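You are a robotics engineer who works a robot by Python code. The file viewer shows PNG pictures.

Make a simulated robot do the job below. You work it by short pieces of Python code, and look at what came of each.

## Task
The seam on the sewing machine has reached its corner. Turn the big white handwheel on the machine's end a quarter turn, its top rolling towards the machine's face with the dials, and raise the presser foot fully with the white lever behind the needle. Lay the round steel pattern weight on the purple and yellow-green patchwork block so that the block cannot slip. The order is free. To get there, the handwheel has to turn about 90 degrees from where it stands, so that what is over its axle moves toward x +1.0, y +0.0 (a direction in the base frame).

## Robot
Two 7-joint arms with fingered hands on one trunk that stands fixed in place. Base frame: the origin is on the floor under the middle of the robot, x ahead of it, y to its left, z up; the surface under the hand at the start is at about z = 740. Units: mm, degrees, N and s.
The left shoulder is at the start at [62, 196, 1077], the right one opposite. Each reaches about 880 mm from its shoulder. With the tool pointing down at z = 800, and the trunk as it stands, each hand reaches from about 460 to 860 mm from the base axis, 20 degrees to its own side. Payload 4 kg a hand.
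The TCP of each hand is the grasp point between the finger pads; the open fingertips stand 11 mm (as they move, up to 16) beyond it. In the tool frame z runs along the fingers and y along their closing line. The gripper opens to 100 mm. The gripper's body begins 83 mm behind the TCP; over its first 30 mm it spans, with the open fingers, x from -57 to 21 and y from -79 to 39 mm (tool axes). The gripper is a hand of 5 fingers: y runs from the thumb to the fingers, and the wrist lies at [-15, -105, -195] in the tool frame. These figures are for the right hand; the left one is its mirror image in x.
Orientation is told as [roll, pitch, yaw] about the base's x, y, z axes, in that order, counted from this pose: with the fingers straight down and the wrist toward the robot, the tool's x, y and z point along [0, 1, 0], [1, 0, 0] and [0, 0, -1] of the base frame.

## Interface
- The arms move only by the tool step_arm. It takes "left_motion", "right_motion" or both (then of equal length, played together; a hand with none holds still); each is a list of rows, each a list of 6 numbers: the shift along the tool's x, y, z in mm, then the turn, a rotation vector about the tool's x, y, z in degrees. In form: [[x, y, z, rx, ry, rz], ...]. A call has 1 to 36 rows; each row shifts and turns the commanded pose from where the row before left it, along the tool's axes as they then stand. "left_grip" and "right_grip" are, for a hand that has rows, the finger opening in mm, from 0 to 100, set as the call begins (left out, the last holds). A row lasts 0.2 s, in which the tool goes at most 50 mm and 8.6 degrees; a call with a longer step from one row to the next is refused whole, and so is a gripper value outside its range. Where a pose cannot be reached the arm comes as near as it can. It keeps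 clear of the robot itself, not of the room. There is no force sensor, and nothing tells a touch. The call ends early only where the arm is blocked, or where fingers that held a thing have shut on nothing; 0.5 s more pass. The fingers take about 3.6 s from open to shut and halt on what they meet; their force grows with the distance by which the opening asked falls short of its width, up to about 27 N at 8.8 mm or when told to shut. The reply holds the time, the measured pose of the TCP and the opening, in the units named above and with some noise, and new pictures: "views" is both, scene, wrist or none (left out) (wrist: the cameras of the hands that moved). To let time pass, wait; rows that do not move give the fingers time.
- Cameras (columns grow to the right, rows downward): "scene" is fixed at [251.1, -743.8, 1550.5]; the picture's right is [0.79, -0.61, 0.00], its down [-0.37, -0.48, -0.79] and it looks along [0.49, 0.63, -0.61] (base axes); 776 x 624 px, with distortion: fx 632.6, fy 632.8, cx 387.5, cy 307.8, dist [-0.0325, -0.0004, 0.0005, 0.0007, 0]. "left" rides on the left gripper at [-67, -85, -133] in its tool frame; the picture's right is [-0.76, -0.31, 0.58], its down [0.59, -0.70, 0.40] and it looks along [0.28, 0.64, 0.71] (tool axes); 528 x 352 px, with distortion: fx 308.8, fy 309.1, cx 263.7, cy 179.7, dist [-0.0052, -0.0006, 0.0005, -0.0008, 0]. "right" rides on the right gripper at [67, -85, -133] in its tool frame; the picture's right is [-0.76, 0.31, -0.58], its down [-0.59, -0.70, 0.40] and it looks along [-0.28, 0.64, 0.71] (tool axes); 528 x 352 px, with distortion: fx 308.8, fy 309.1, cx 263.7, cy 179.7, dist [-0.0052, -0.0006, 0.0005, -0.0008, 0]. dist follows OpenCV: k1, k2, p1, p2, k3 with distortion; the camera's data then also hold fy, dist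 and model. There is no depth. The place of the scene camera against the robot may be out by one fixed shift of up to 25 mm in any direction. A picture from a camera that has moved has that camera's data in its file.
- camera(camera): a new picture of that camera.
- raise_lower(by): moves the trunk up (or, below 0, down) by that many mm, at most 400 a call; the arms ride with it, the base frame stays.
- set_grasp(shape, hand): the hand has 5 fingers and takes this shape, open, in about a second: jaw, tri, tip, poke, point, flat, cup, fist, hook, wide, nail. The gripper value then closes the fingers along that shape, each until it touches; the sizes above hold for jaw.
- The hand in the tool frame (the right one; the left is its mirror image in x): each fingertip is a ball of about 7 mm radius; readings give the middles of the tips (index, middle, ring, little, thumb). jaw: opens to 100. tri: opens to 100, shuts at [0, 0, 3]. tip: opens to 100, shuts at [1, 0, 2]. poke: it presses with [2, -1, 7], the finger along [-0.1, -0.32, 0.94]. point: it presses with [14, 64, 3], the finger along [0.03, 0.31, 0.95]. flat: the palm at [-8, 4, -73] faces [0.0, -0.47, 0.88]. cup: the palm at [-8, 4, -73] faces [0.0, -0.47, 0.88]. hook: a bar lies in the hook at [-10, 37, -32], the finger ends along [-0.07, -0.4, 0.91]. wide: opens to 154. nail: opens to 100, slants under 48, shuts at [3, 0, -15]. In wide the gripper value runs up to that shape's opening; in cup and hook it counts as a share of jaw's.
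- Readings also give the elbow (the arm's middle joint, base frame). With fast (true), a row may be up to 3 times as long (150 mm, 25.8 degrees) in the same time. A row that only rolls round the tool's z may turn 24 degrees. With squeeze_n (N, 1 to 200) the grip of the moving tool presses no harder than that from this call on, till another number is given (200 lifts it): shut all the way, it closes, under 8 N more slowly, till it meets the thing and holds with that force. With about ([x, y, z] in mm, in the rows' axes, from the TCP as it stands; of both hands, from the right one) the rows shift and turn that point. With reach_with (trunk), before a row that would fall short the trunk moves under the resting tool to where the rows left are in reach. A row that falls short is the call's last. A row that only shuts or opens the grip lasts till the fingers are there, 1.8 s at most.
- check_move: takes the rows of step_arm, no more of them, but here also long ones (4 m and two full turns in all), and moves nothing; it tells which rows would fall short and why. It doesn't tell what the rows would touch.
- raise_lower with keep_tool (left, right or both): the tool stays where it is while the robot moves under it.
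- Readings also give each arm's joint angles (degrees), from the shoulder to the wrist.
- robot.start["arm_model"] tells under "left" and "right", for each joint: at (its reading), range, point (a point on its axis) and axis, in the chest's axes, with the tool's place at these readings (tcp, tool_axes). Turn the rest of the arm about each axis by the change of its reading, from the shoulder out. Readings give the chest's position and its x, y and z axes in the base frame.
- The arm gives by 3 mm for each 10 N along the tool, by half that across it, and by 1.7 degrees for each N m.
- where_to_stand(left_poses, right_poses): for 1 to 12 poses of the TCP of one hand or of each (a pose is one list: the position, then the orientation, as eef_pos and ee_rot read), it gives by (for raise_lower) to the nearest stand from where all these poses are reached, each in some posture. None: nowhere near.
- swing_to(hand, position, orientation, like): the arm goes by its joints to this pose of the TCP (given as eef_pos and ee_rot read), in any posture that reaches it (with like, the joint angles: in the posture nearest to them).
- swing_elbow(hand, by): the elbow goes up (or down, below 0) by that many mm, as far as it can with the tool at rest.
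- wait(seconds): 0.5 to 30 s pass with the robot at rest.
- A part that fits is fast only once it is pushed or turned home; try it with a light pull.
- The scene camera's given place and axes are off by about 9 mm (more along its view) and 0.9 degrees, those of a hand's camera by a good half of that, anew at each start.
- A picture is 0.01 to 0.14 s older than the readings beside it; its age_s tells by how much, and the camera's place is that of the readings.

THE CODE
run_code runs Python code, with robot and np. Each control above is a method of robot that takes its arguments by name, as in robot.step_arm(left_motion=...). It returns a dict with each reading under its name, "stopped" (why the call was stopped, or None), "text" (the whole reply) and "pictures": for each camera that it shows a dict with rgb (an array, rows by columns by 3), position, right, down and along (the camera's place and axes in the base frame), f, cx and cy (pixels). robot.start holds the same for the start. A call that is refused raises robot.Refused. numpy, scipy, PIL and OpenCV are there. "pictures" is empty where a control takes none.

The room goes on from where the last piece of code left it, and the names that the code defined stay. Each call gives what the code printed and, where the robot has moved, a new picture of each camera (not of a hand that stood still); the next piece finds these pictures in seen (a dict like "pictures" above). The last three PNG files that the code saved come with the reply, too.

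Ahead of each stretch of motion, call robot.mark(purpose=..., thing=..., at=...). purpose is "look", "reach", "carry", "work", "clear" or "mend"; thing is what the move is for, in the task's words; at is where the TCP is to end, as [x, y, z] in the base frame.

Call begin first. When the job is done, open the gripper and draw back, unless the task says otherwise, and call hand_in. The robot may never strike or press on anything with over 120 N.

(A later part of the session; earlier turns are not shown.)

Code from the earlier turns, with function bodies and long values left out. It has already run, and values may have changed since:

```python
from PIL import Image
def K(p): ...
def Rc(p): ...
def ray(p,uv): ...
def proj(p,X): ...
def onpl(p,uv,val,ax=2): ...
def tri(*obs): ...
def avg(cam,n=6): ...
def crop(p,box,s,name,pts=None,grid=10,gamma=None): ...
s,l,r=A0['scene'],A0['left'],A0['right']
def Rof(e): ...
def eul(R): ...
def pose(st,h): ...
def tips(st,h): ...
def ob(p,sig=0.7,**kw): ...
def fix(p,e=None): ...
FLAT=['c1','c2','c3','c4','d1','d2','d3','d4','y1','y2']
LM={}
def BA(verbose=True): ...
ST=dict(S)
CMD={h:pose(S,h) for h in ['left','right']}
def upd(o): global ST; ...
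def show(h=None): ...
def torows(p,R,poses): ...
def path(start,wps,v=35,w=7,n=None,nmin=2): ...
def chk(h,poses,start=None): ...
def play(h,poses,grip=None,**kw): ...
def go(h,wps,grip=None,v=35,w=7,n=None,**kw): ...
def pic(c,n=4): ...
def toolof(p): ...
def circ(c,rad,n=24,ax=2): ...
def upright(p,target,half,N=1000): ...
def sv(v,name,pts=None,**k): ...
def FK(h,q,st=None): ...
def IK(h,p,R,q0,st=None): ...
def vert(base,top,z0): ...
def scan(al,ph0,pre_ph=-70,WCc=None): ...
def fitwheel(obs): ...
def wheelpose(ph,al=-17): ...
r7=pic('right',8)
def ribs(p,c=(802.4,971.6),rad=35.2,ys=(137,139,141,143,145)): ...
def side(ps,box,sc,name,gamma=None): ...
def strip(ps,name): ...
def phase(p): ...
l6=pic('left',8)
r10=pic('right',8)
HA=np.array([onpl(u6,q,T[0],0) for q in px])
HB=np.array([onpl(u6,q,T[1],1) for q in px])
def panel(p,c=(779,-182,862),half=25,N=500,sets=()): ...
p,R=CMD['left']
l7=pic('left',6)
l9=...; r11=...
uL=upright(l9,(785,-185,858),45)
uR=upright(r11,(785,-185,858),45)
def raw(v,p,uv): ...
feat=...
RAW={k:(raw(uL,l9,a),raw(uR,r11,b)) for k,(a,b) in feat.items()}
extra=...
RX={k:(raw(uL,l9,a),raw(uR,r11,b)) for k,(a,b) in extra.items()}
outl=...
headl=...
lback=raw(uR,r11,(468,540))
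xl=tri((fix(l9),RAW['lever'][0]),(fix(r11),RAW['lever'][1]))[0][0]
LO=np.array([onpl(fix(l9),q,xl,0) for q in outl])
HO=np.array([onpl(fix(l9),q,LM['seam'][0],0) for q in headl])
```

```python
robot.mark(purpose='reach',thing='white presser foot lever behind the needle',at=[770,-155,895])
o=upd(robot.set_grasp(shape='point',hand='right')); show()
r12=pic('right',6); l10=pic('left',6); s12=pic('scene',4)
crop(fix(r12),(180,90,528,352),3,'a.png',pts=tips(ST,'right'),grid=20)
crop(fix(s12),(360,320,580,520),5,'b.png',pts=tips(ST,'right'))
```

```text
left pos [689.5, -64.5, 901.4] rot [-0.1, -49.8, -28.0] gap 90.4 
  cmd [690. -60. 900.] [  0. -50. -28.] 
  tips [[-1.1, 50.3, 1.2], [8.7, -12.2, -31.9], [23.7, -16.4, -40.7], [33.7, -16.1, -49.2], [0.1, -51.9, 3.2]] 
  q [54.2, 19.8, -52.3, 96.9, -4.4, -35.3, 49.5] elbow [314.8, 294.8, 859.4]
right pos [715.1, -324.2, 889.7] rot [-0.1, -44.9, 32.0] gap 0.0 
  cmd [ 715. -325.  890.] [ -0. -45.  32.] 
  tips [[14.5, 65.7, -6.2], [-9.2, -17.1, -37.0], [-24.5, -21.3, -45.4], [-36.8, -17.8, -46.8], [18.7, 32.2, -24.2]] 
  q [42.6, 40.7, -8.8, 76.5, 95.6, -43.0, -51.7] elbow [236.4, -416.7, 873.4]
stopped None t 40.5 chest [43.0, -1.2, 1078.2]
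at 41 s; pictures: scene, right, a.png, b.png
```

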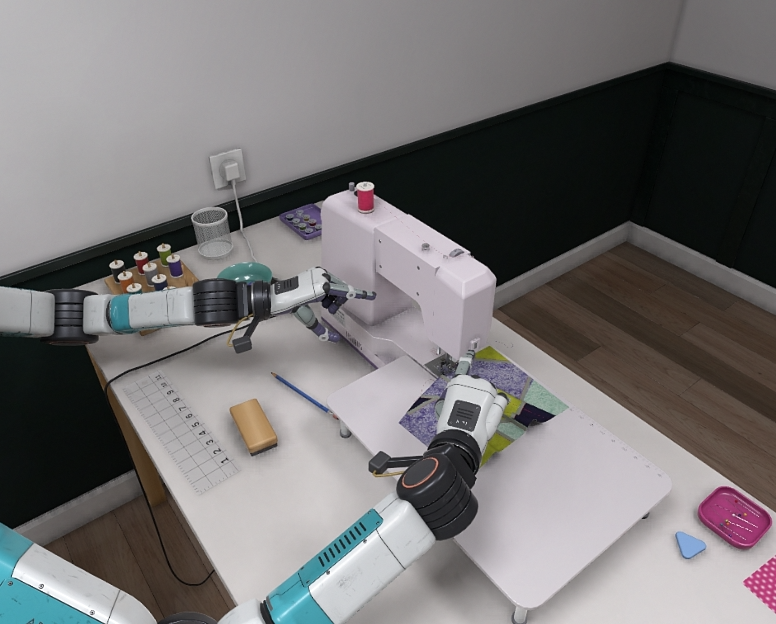

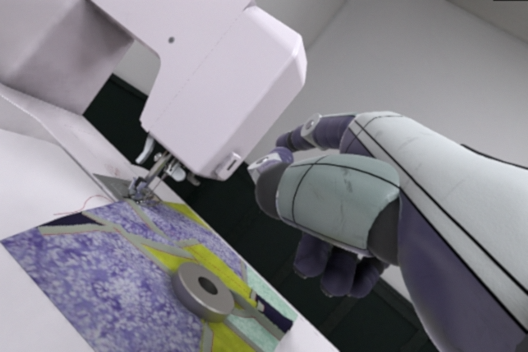

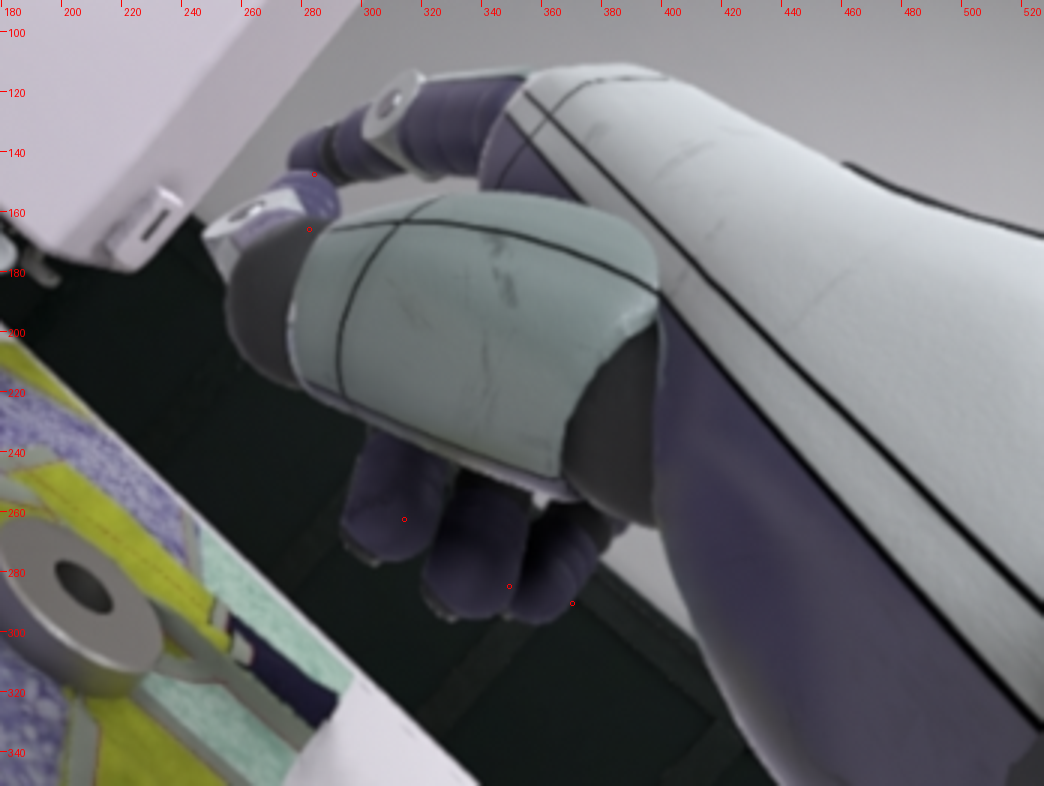

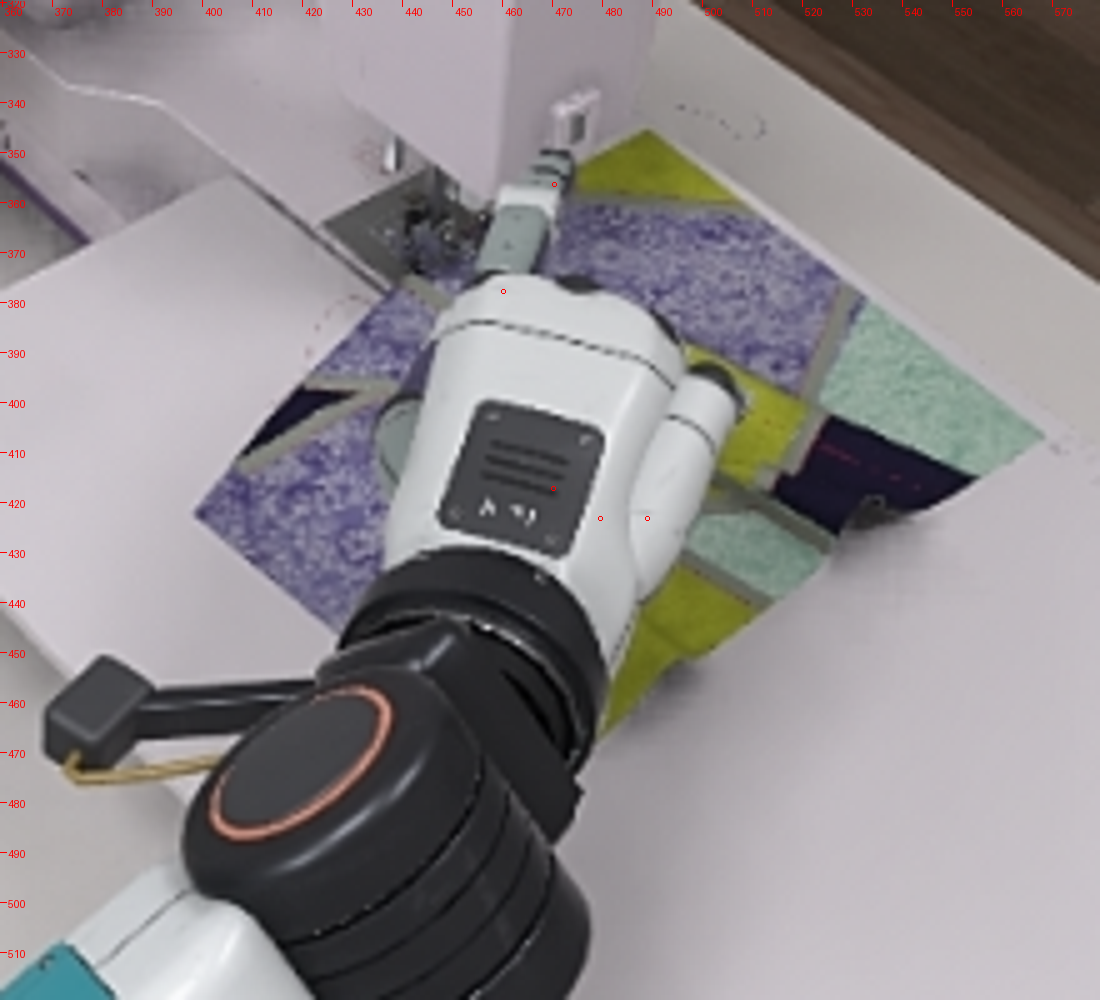

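```python
TIP=np.array([14.5,65.7,-6.2]); RL=Rof([0,-30,20])
def tp(X,R=None):
    R=RL if R is None else R; return (np.array(X,float)-R@TIP,R)
robot.mark(purpose='reach',thing='white presser foot lever behind the needle',at=[float(v) for v in tp((772.5,-192,857))[0].round()])
ps=path(CMD['right'],[tp((742,-225,895)),tp((754,-198,868))],v=22)
print(len(ps),chk('right',ps+[tp((772.5,-192,857)),tp((779,-160,855)),tp((779,-140,880))]))
play('right',ps); show('right'); print(tips(ST,'right'))
def look(c=(772,-180,862),half=55):
    global pl,pr
    pl=pic('left',6); pr=pic('right',6); a,B=toolof(pr); t=a+np.array(ST['right_fingertips'])@B.T
    print('tip(read)',tips(ST,'right')[0].round(1),'tip(cam)',t[0].round(1),'in tool',ST['right_fingertips'][0],'cmd',(CMD['right'][0]+CMD['right'][1]@TIP).round(1))
    Image.fromarray(panel(pl,c,half,1000,sets=[(LO,'red'),(t,'lime'),(HO,'blue')])).save('a.png')
    Image.fromarray(panel(pr,c,half,1000,sets=[(LO,'red'),(t,'lime'),(HO,'blue')])).save('b.png')
look()
```

```text
8 every row is in reach
right fingertips at the last pose, as now bent (base frame): [[779.0, -141.0, 881.0], [705.0, -192.0, 866.0], [702.0, -208.0, 872.0], [709.0, -220.0, 874.0], [741.0, -149.0, 879.0]]
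right pos [707.8, -228.9, 831.7] rot [-0.2, -29.9, 20.0] gap 93.2 
  cmd [ 708.4 -230.   829.8] [  0. -30.  20.] 
  tips [[13.6, 61.9, -3.8], [-8.6, -19.4, -45.1], [-22.7, -21.7, -50.6], [-34.5, -19.1, -55.0], [17.7, 29.4, -25.3]] 
  q [42.5, 37.7, -23.8, 92.0, 45.2, -42.7, 1.7] elbow [241.5, -394.2, 859.0]
stopped None t 42.5 chest [42.9, -1.1, 1078.7]
[[ 751.811 -198.394  865.809]
 [ 673.744 -250.28   861.152]
 [ 674.087 -265.139  864.816]
 [ 678.155 -276.199  869.962]
 [ 713.844 -207.77   868.234]]
tip(read) [ 751.8 -198.4  865.8] tip(cam) [ 750.9 -197.4  866.7] in tool [13.6, 61.9, -3.8] cmd [ 754. -198.  868.]
at 43 s; pictures: scene, right, a.png, b.png
```

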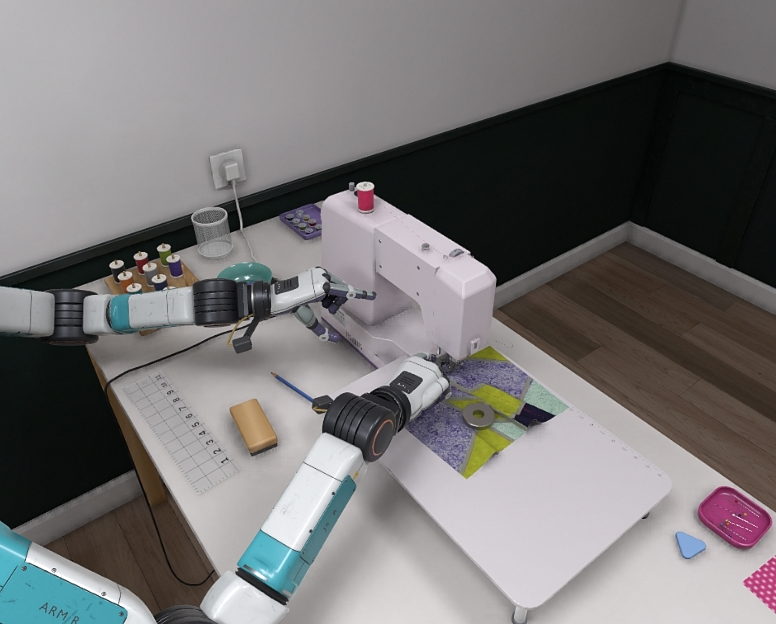

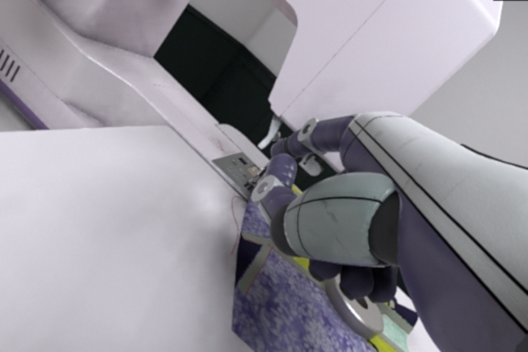

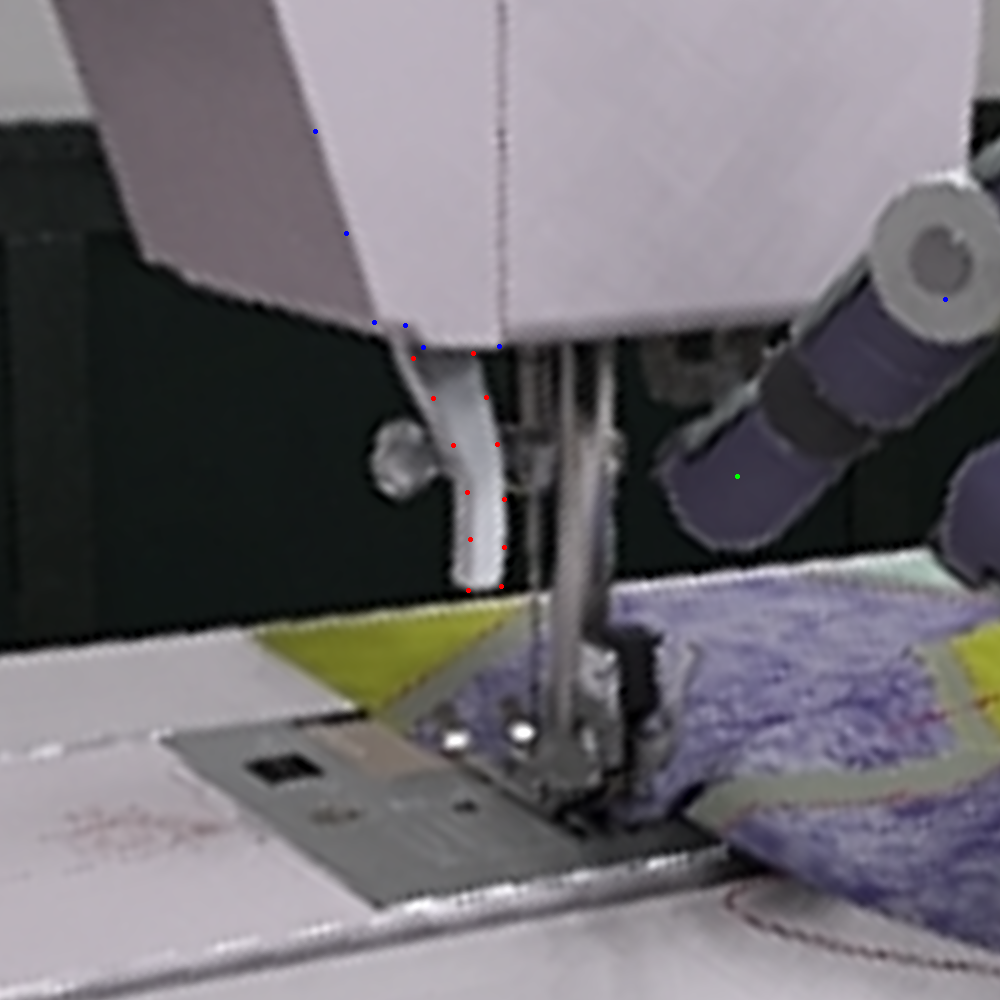

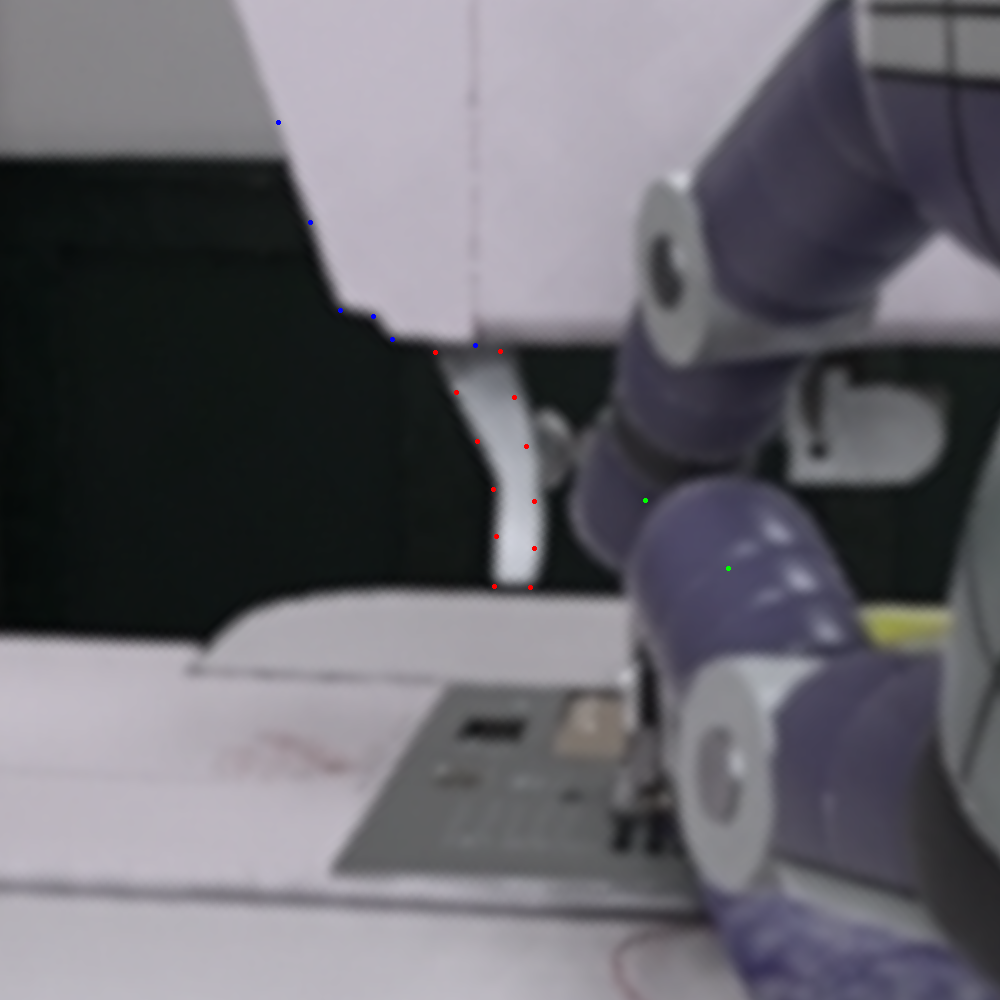

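```python
vl=upright(pl,(720,-215,865),100); vr=upright(pr,(720,-215,865),70)
sv(vl,'a.png'); sv(vr,'b.png')
a=upright(pl,(772,-180,862),55); b=upright(pr,(772,-180,862),55)
print('PIP disc',tri((a,(940,258)),(b,(666,268))))
s13=pic('scene',6); crop(fix(s13),(385,335,585,490),6,'c.png',pts=[LM[k] for k in FLAT])
```

```text
PIP disc (array([ 721.256, -200.952,  892.35 ]), [array([ 0. , -1.5]), array([-0.1,  1.7])])
at 43 s; pictures: a.png, b.png, c.png
```

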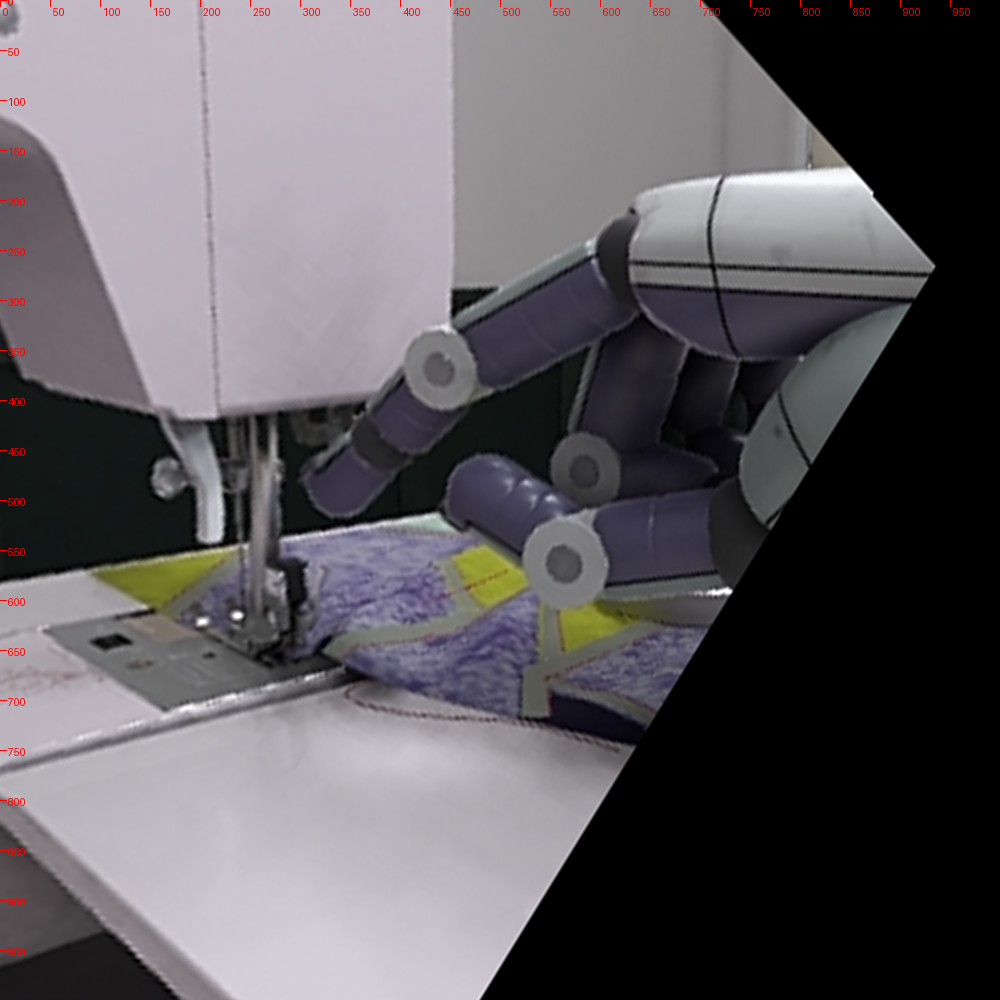

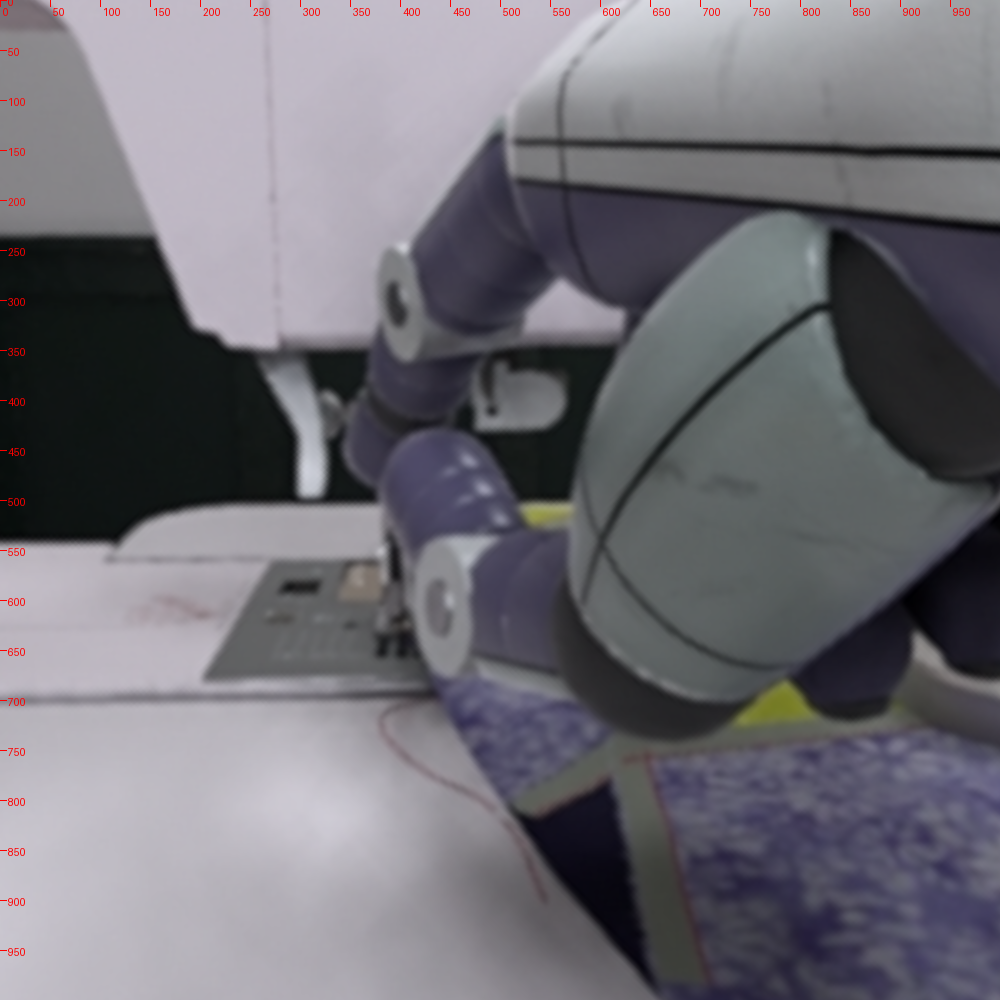

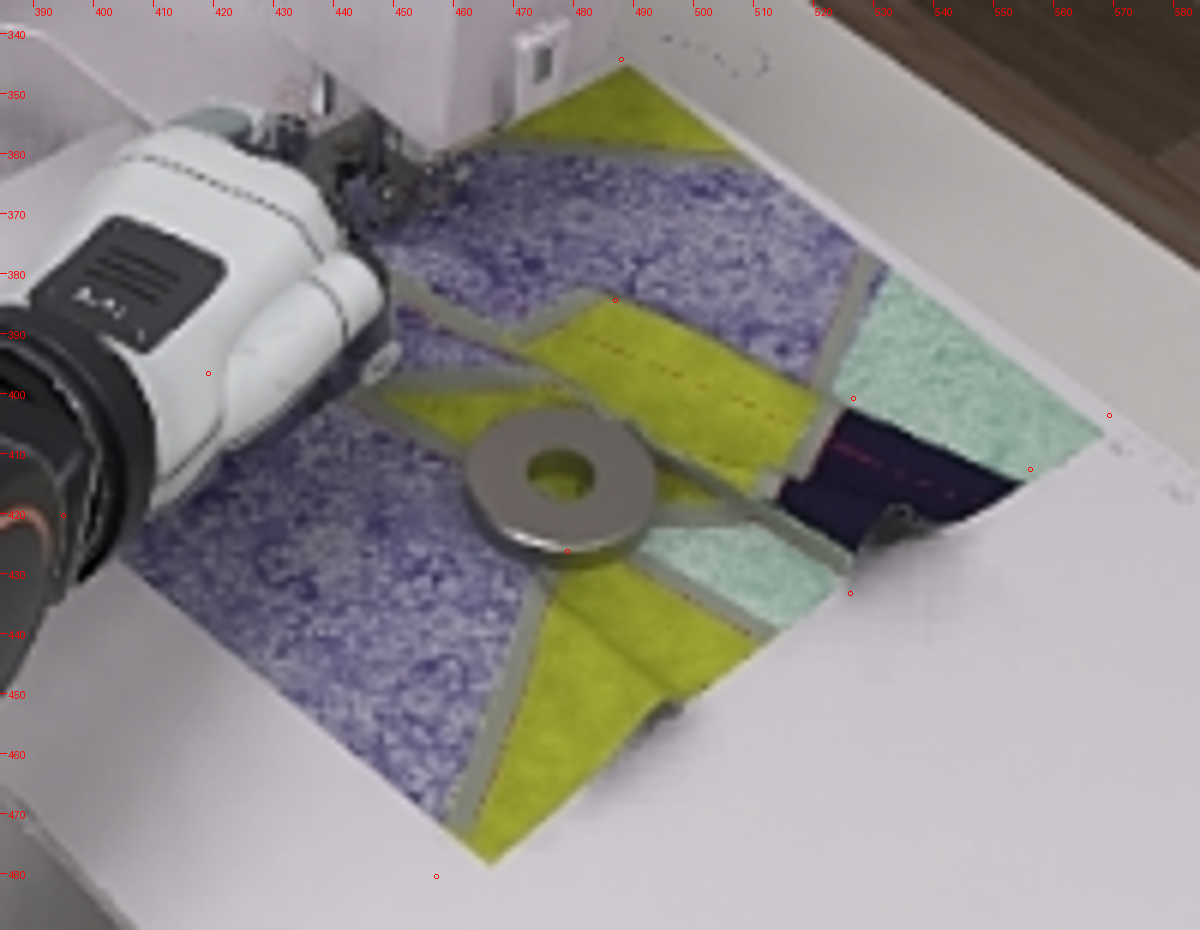

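```python
print(tri((vl,(563,565)),(vr,(438,606))))
TIP=np.array([13.6,61.9,-3.8]); OFF=np.array([751.2,-197.5,866.0])-(CMD['right'][0]+CMD['right'][1]@TIP); print(OFF)
RL=Rof([0,-33,20])
def tp(X,R=None):
    R=RL if R is None else R; return (np.array(X,float)-OFF-R@TIP,R)
ps=path(CMD['right'],[tp((763,-193.5,859.5)),tp((772.3,-191.3,856.8))],v=9)
play('right',ps); show('right'); look()
```

```text
(array([ 692.069, -207.046,  858.617]), [array([-0.3, -1.5]), array([0. , 2.3])])
[-1.143  2.061  1.978]
right pos [730.6, -222.1, 819.5] rot [-0.3, -32.8, 20.0] gap 93.2 
  cmd [ 731.3 -223.2  817.9] [ -0. -33.  20.] 
  tips [[13.6, 61.9, -3.8], [-8.6, -19.4, -45.1], [-22.7, -21.7, -50.6], [-34.5, -19.1, -55.0], [17.7, 29.4, -25.3]] 
  q [43.7, 35.0, -25.0, 86.3, 46.0, -36.7, -2.0] elbow [249.8, -382.7, 855.3]
stopped None t 43.8 chest [43.0, -1.1, 1078.7]
tip(read) [ 772.9 -192.2  856.2] tip(cam) [ 772.4 -191.   856. ] in tool [13.6, 61.9, -3.8] cmd [ 773.4 -193.4  854.8]
at 44 s; pictures: scene, right, a.png, b.png
```

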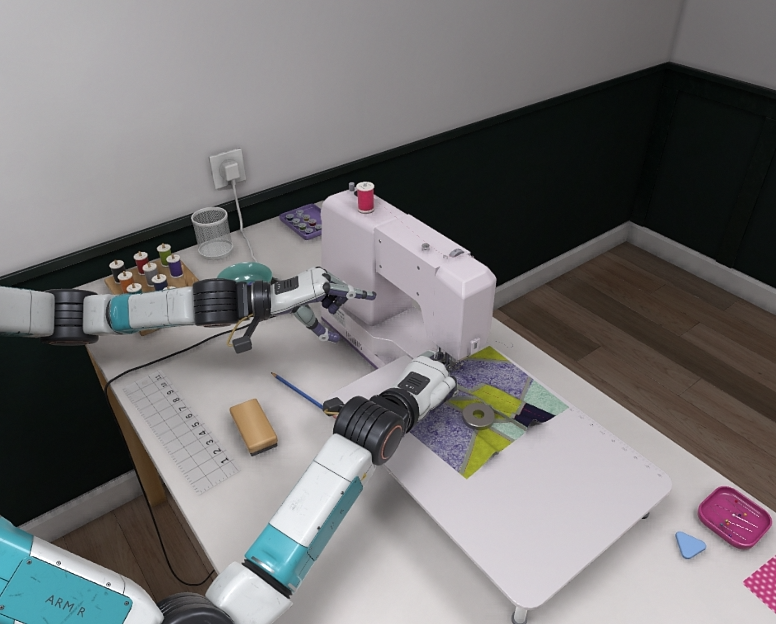

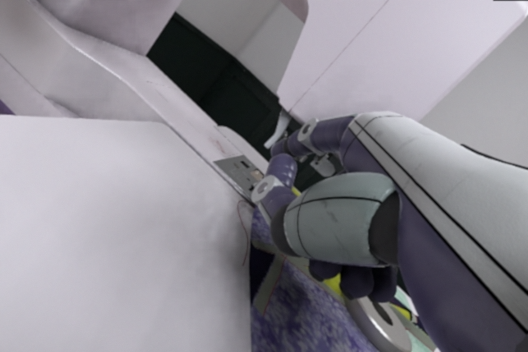

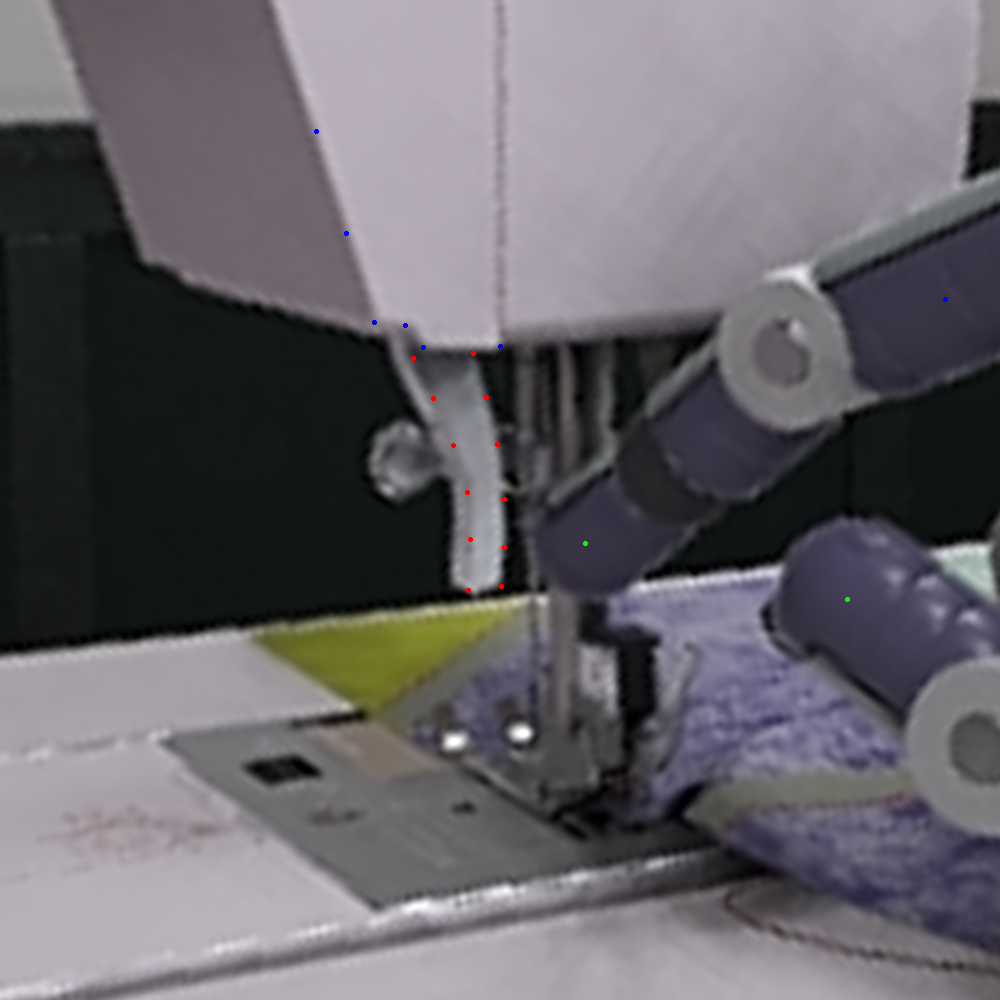

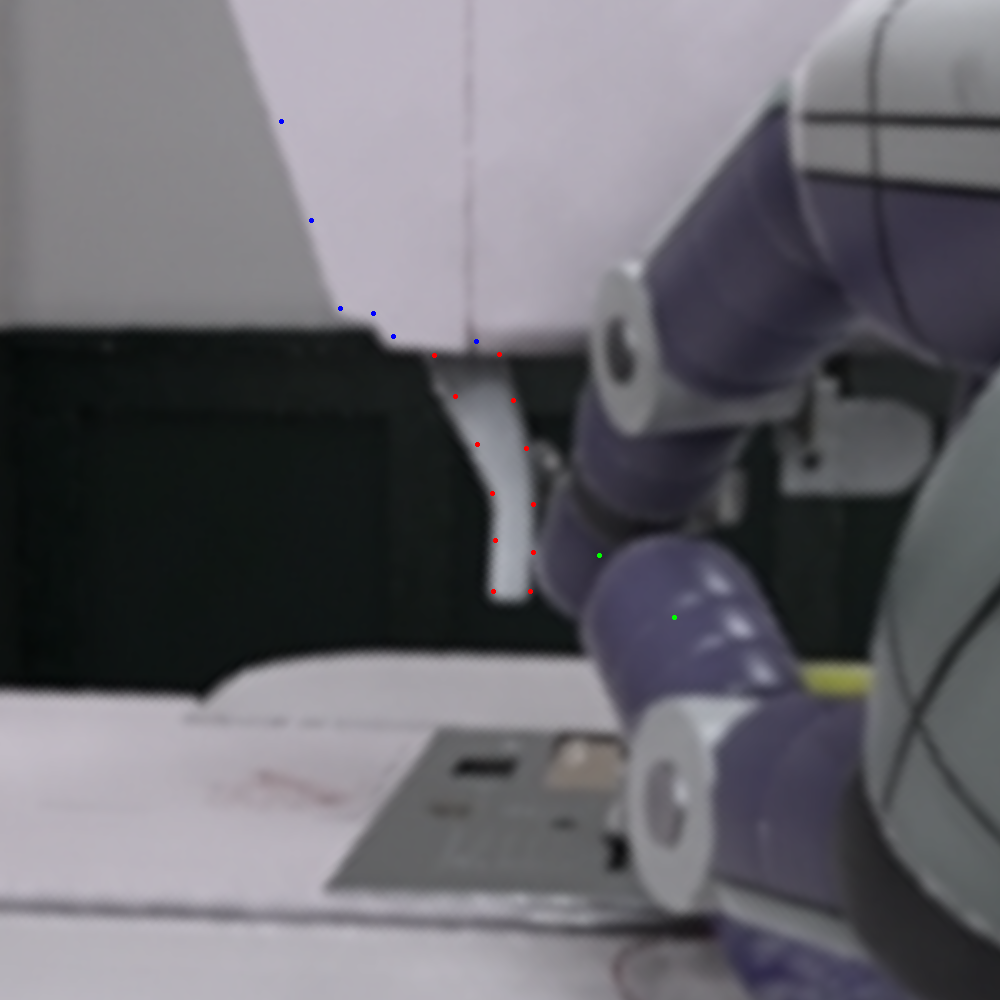

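```python
robot.mark(purpose='work',thing='white presser foot lever behind the needle',at=[float(v) for v in tp((779.5,-148,865))[0].round()])
pl0=pl
play('right',[tp(X) for X in [(775,-190.3,856.5),(777,-187.3,856),(779,-183.3,855.3),(779.8,-179,854.6),(780,-174.5,854.2),(780,-170.5,854)]])
show('right'); look()
```

```text
right pos [738.0, -204.7, 816.1] rot [-0.1, -32.7, 20.0] gap 93.2 
  cmd [ 739.  -202.4  815.1] [  0. -33.  20.] 
  tips [[13.3, 60.7, -2.9], [-8.6, -19.4, -45.1], [-22.7, -21.7, -50.6], [-34.5, -19.1, -55.0], [17.7, 29.4, -25.3]] 
  q [44.5, 32.1, -25.6, 85.0, 42.6, -37.0, -0.7] elbow [259.4, -365.6, 853.7]
stopped None t 45.5 chest [43.0, -1.4, 1078.6]
tip(read) [ 780.  -175.3  851.3] tip(cam) [ 779.1 -173.7  851. ] in tool [13.3, 60.7, -2.9] cmd [ 781.1 -172.6  852. ]
at 45 s; pictures: scene, right, a.png, b.png
```

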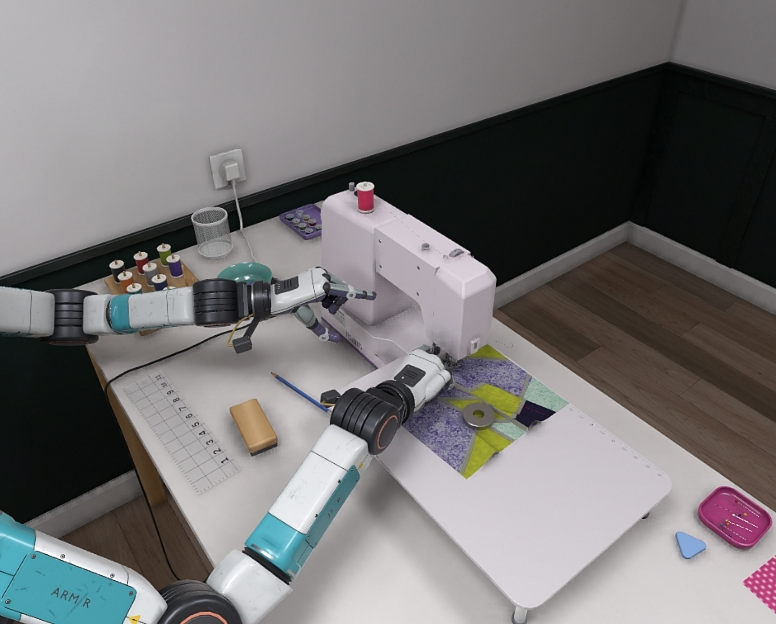

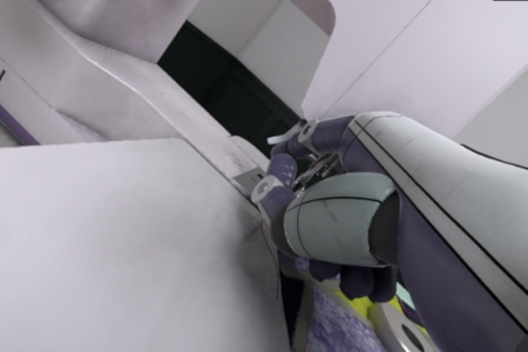

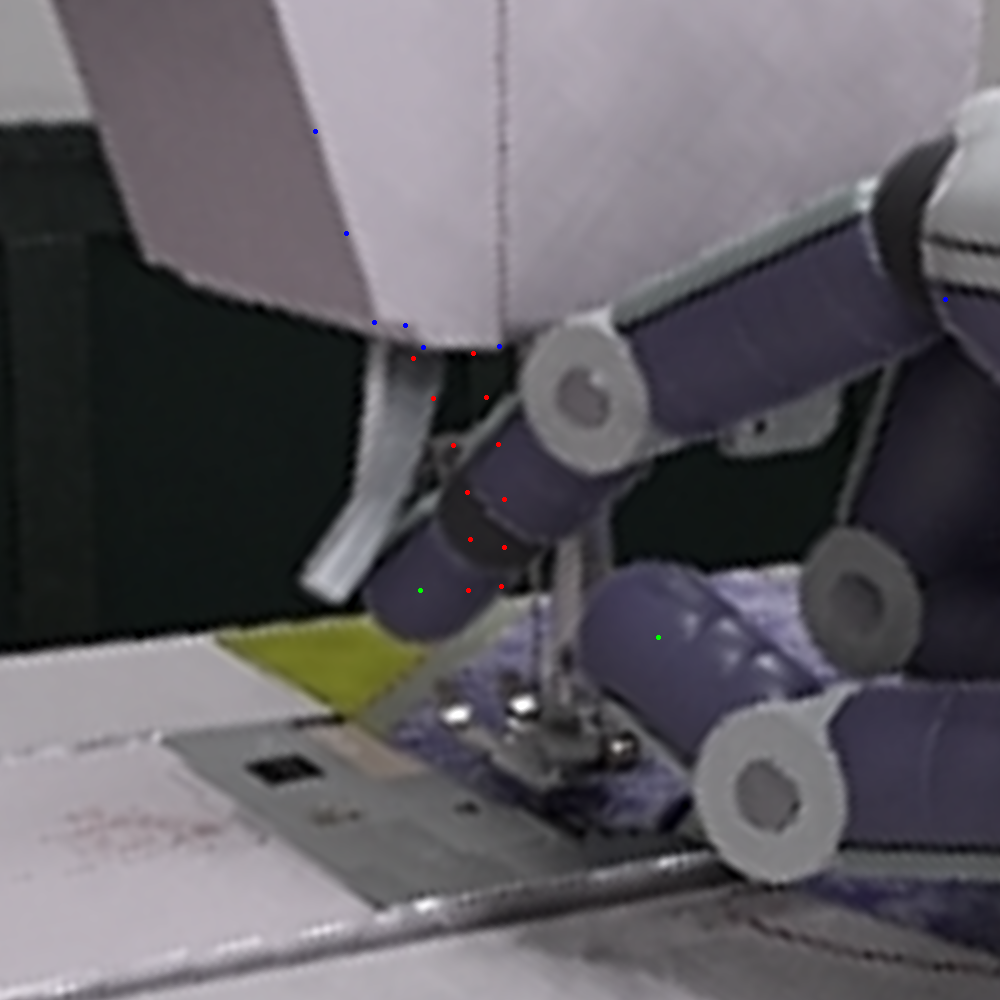

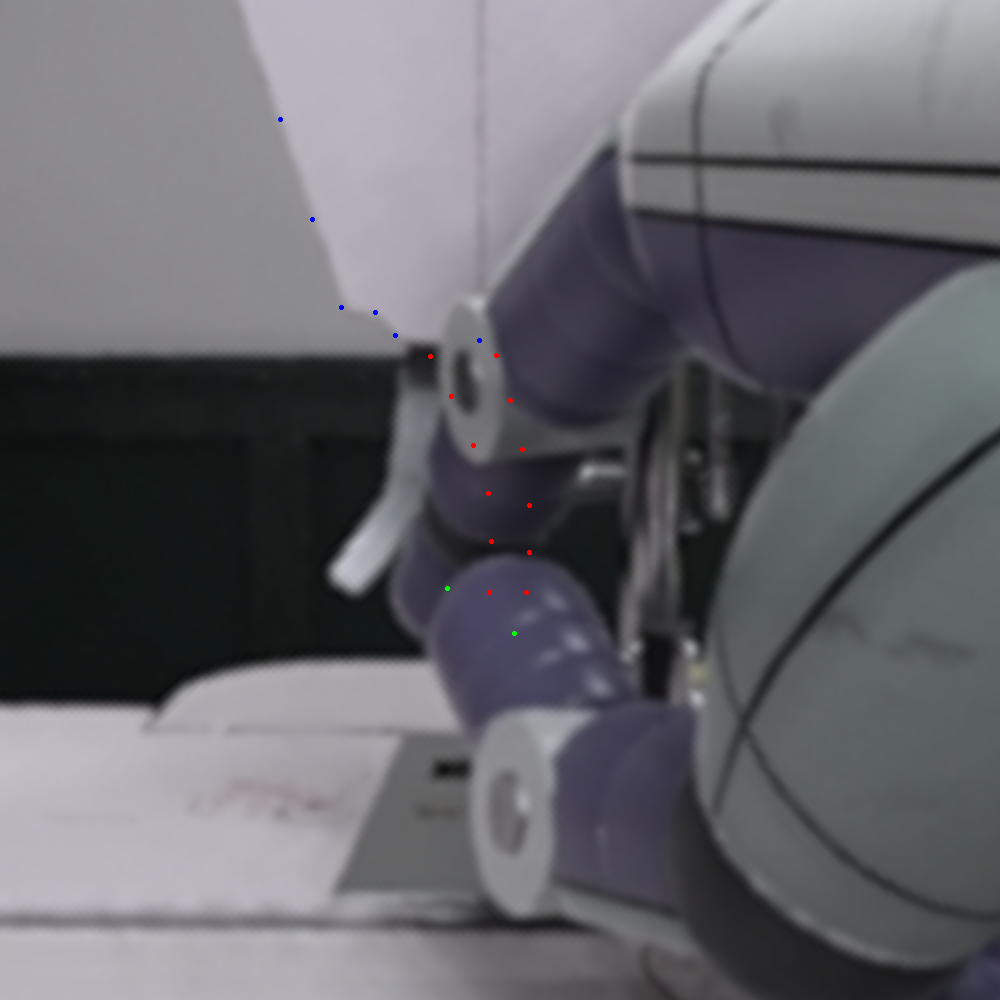

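```python
def rotl(X,piv,th):
    X=np.array(X,float).copy(); c,sn=np.cos(np.radians(th)),np.sin(np.radians(th)); d=X[...,1:]-piv
    X[...,1]=piv[0]+c*d[...,0]-sn*d[...,1]; X[...,2]=piv[1]+sn*d[...,0]+c*d[...,1]; return X
a=upright(pl,(772,-180,862),55); b=upright(pr,(772,-180,862),55)
for v,pts in ((a,[(335,603),(308,584),(372,497),(410,505),(390,360),(443,360)]),(b,[(354,598),(327,573),(385,490),(420,508),(400,365)])):
    print(np.array([onpl(v,q,xl,0) for q in pts]))
t0=np.array([-180.75,850.5]); t1=np.mean([onpl(a,(321.5,594),xl,0)[1:],onpl(b,(339,584),xl,0)[1:]],0)
ims=[]
for th in (31,34,37,40):
    c,sn=np.cos(np.radians(th)),np.sin(np.radians(th)); M=np.array([[c,-sn],[sn,c]]); piv=np.linalg.solve(np.eye(2)-M,t1-M@t0); print(th,piv)
    ims.append(panel(pl,(777,-170,865),22,500,sets=[(rotl(LO,piv,th),'red'),([[xl,*piv]],'blue')]))
Image.fromarray(np.vstack([np.hstack(ims[:2]),np.hstack(ims[2:])])).save('a.png')
```

```text
[[ 777.111 -162.34   851.164]
 [ 777.111 -159.181  853.618]
 [ 777.111 -166.886  862.592]
 [ 777.111 -171.458  861.299]
 [ 777.111 -169.178  877.567]
 [ 777.111 -175.563  877.17 ]]
[[ 777.111 -163.172  850.107]
 [ 777.111 -160.116  852.967]
 [ 777.111 -166.801  862.491]
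 [ 777.111 -170.755  860.46 ]
 [ 777.111 -168.588  876.592]]
31 [-173.681  886.665]
34 [-173.425  883.375]
37 [-173.21   880.605]
40 [-173.026  878.237]
at 45 s; pictures: a.png
```

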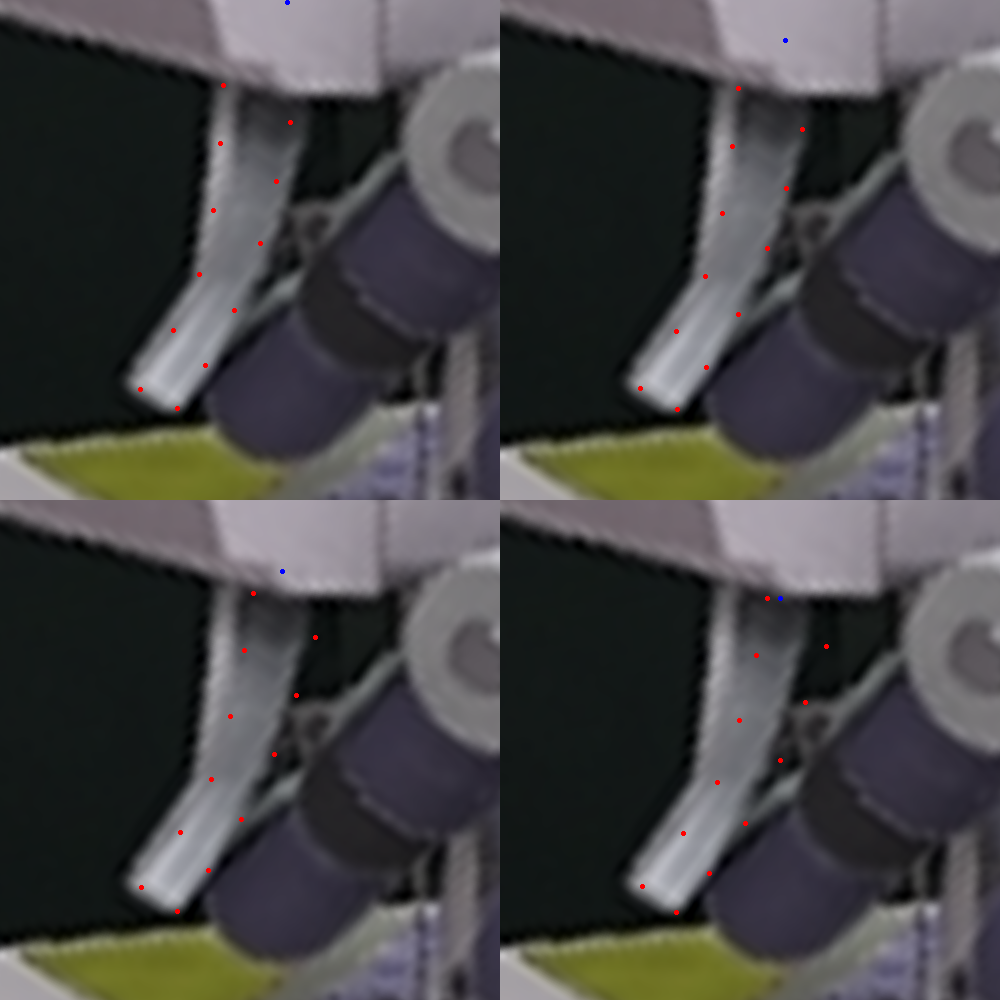

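```python
PIV=np.array([-173.4,883.0])
def arc(th,rad=31,defl=4.0,x=780.3):
    g=np.radians(th-34.5); t=np.radians(th+4)
    return np.array([x,PIV[0]+rad*np.sin(g)+defl*np.cos(t),PIV[1]-rad*np.cos(g)+defl*np.sin(t)])
print([arc(t).round(1) for t in (34,41,49,57,64)])
def look2(th,c=(772,-170,862),half=55):
    global pl,pr
    pl=pic('left',6); pr=pic('right',6); a,B=toolof(pr); t=a+np.array(ST['right_fingertips'])@B.T
    print('tip(read)',tips(ST,'right')[0].round(1),'tip(cam)',t[0].round(1),'in tool',ST['right_fingertips'][0],'aim',(CMD['right'][0]+CMD['right'][1]@TIP+OFF).round(1),ST['stopped'])
    sets=[(rotl(LO,PIV,th),'red'),(t,'lime'),([rotl([xl,*t0],PIV,k) for k in range(0,131,10)],'yellow')]
    Image.fromarray(panel(pl,c,half,1000,sets=sets)).save('a.png')
    Image.fromarray(panel(pr,c,half,1000,sets=sets)).save('b.png')
pl1=pl
play('right',[tp(arc(t)) for t in (41,49,57,64)])
look2(64)
```

```text
[array([ 780.3, -170.5,  854.5]), array([ 780.3, -167.1,  855. ]), array([ 780.3, -163.2,  856.2]), array([ 780.3, -159.6,  857.9]), array([ 780.3, -156.6,  859.7])]
tip(read) [ 778.9 -161.6  853.1] tip(cam) [ 778.3 -160.6  853.5] in tool [13.0, 58.7, -2.2] aim [ 780.3 -156.6  859.7] None
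at 47 s; pictures: scene, right, a.png, b.png
```

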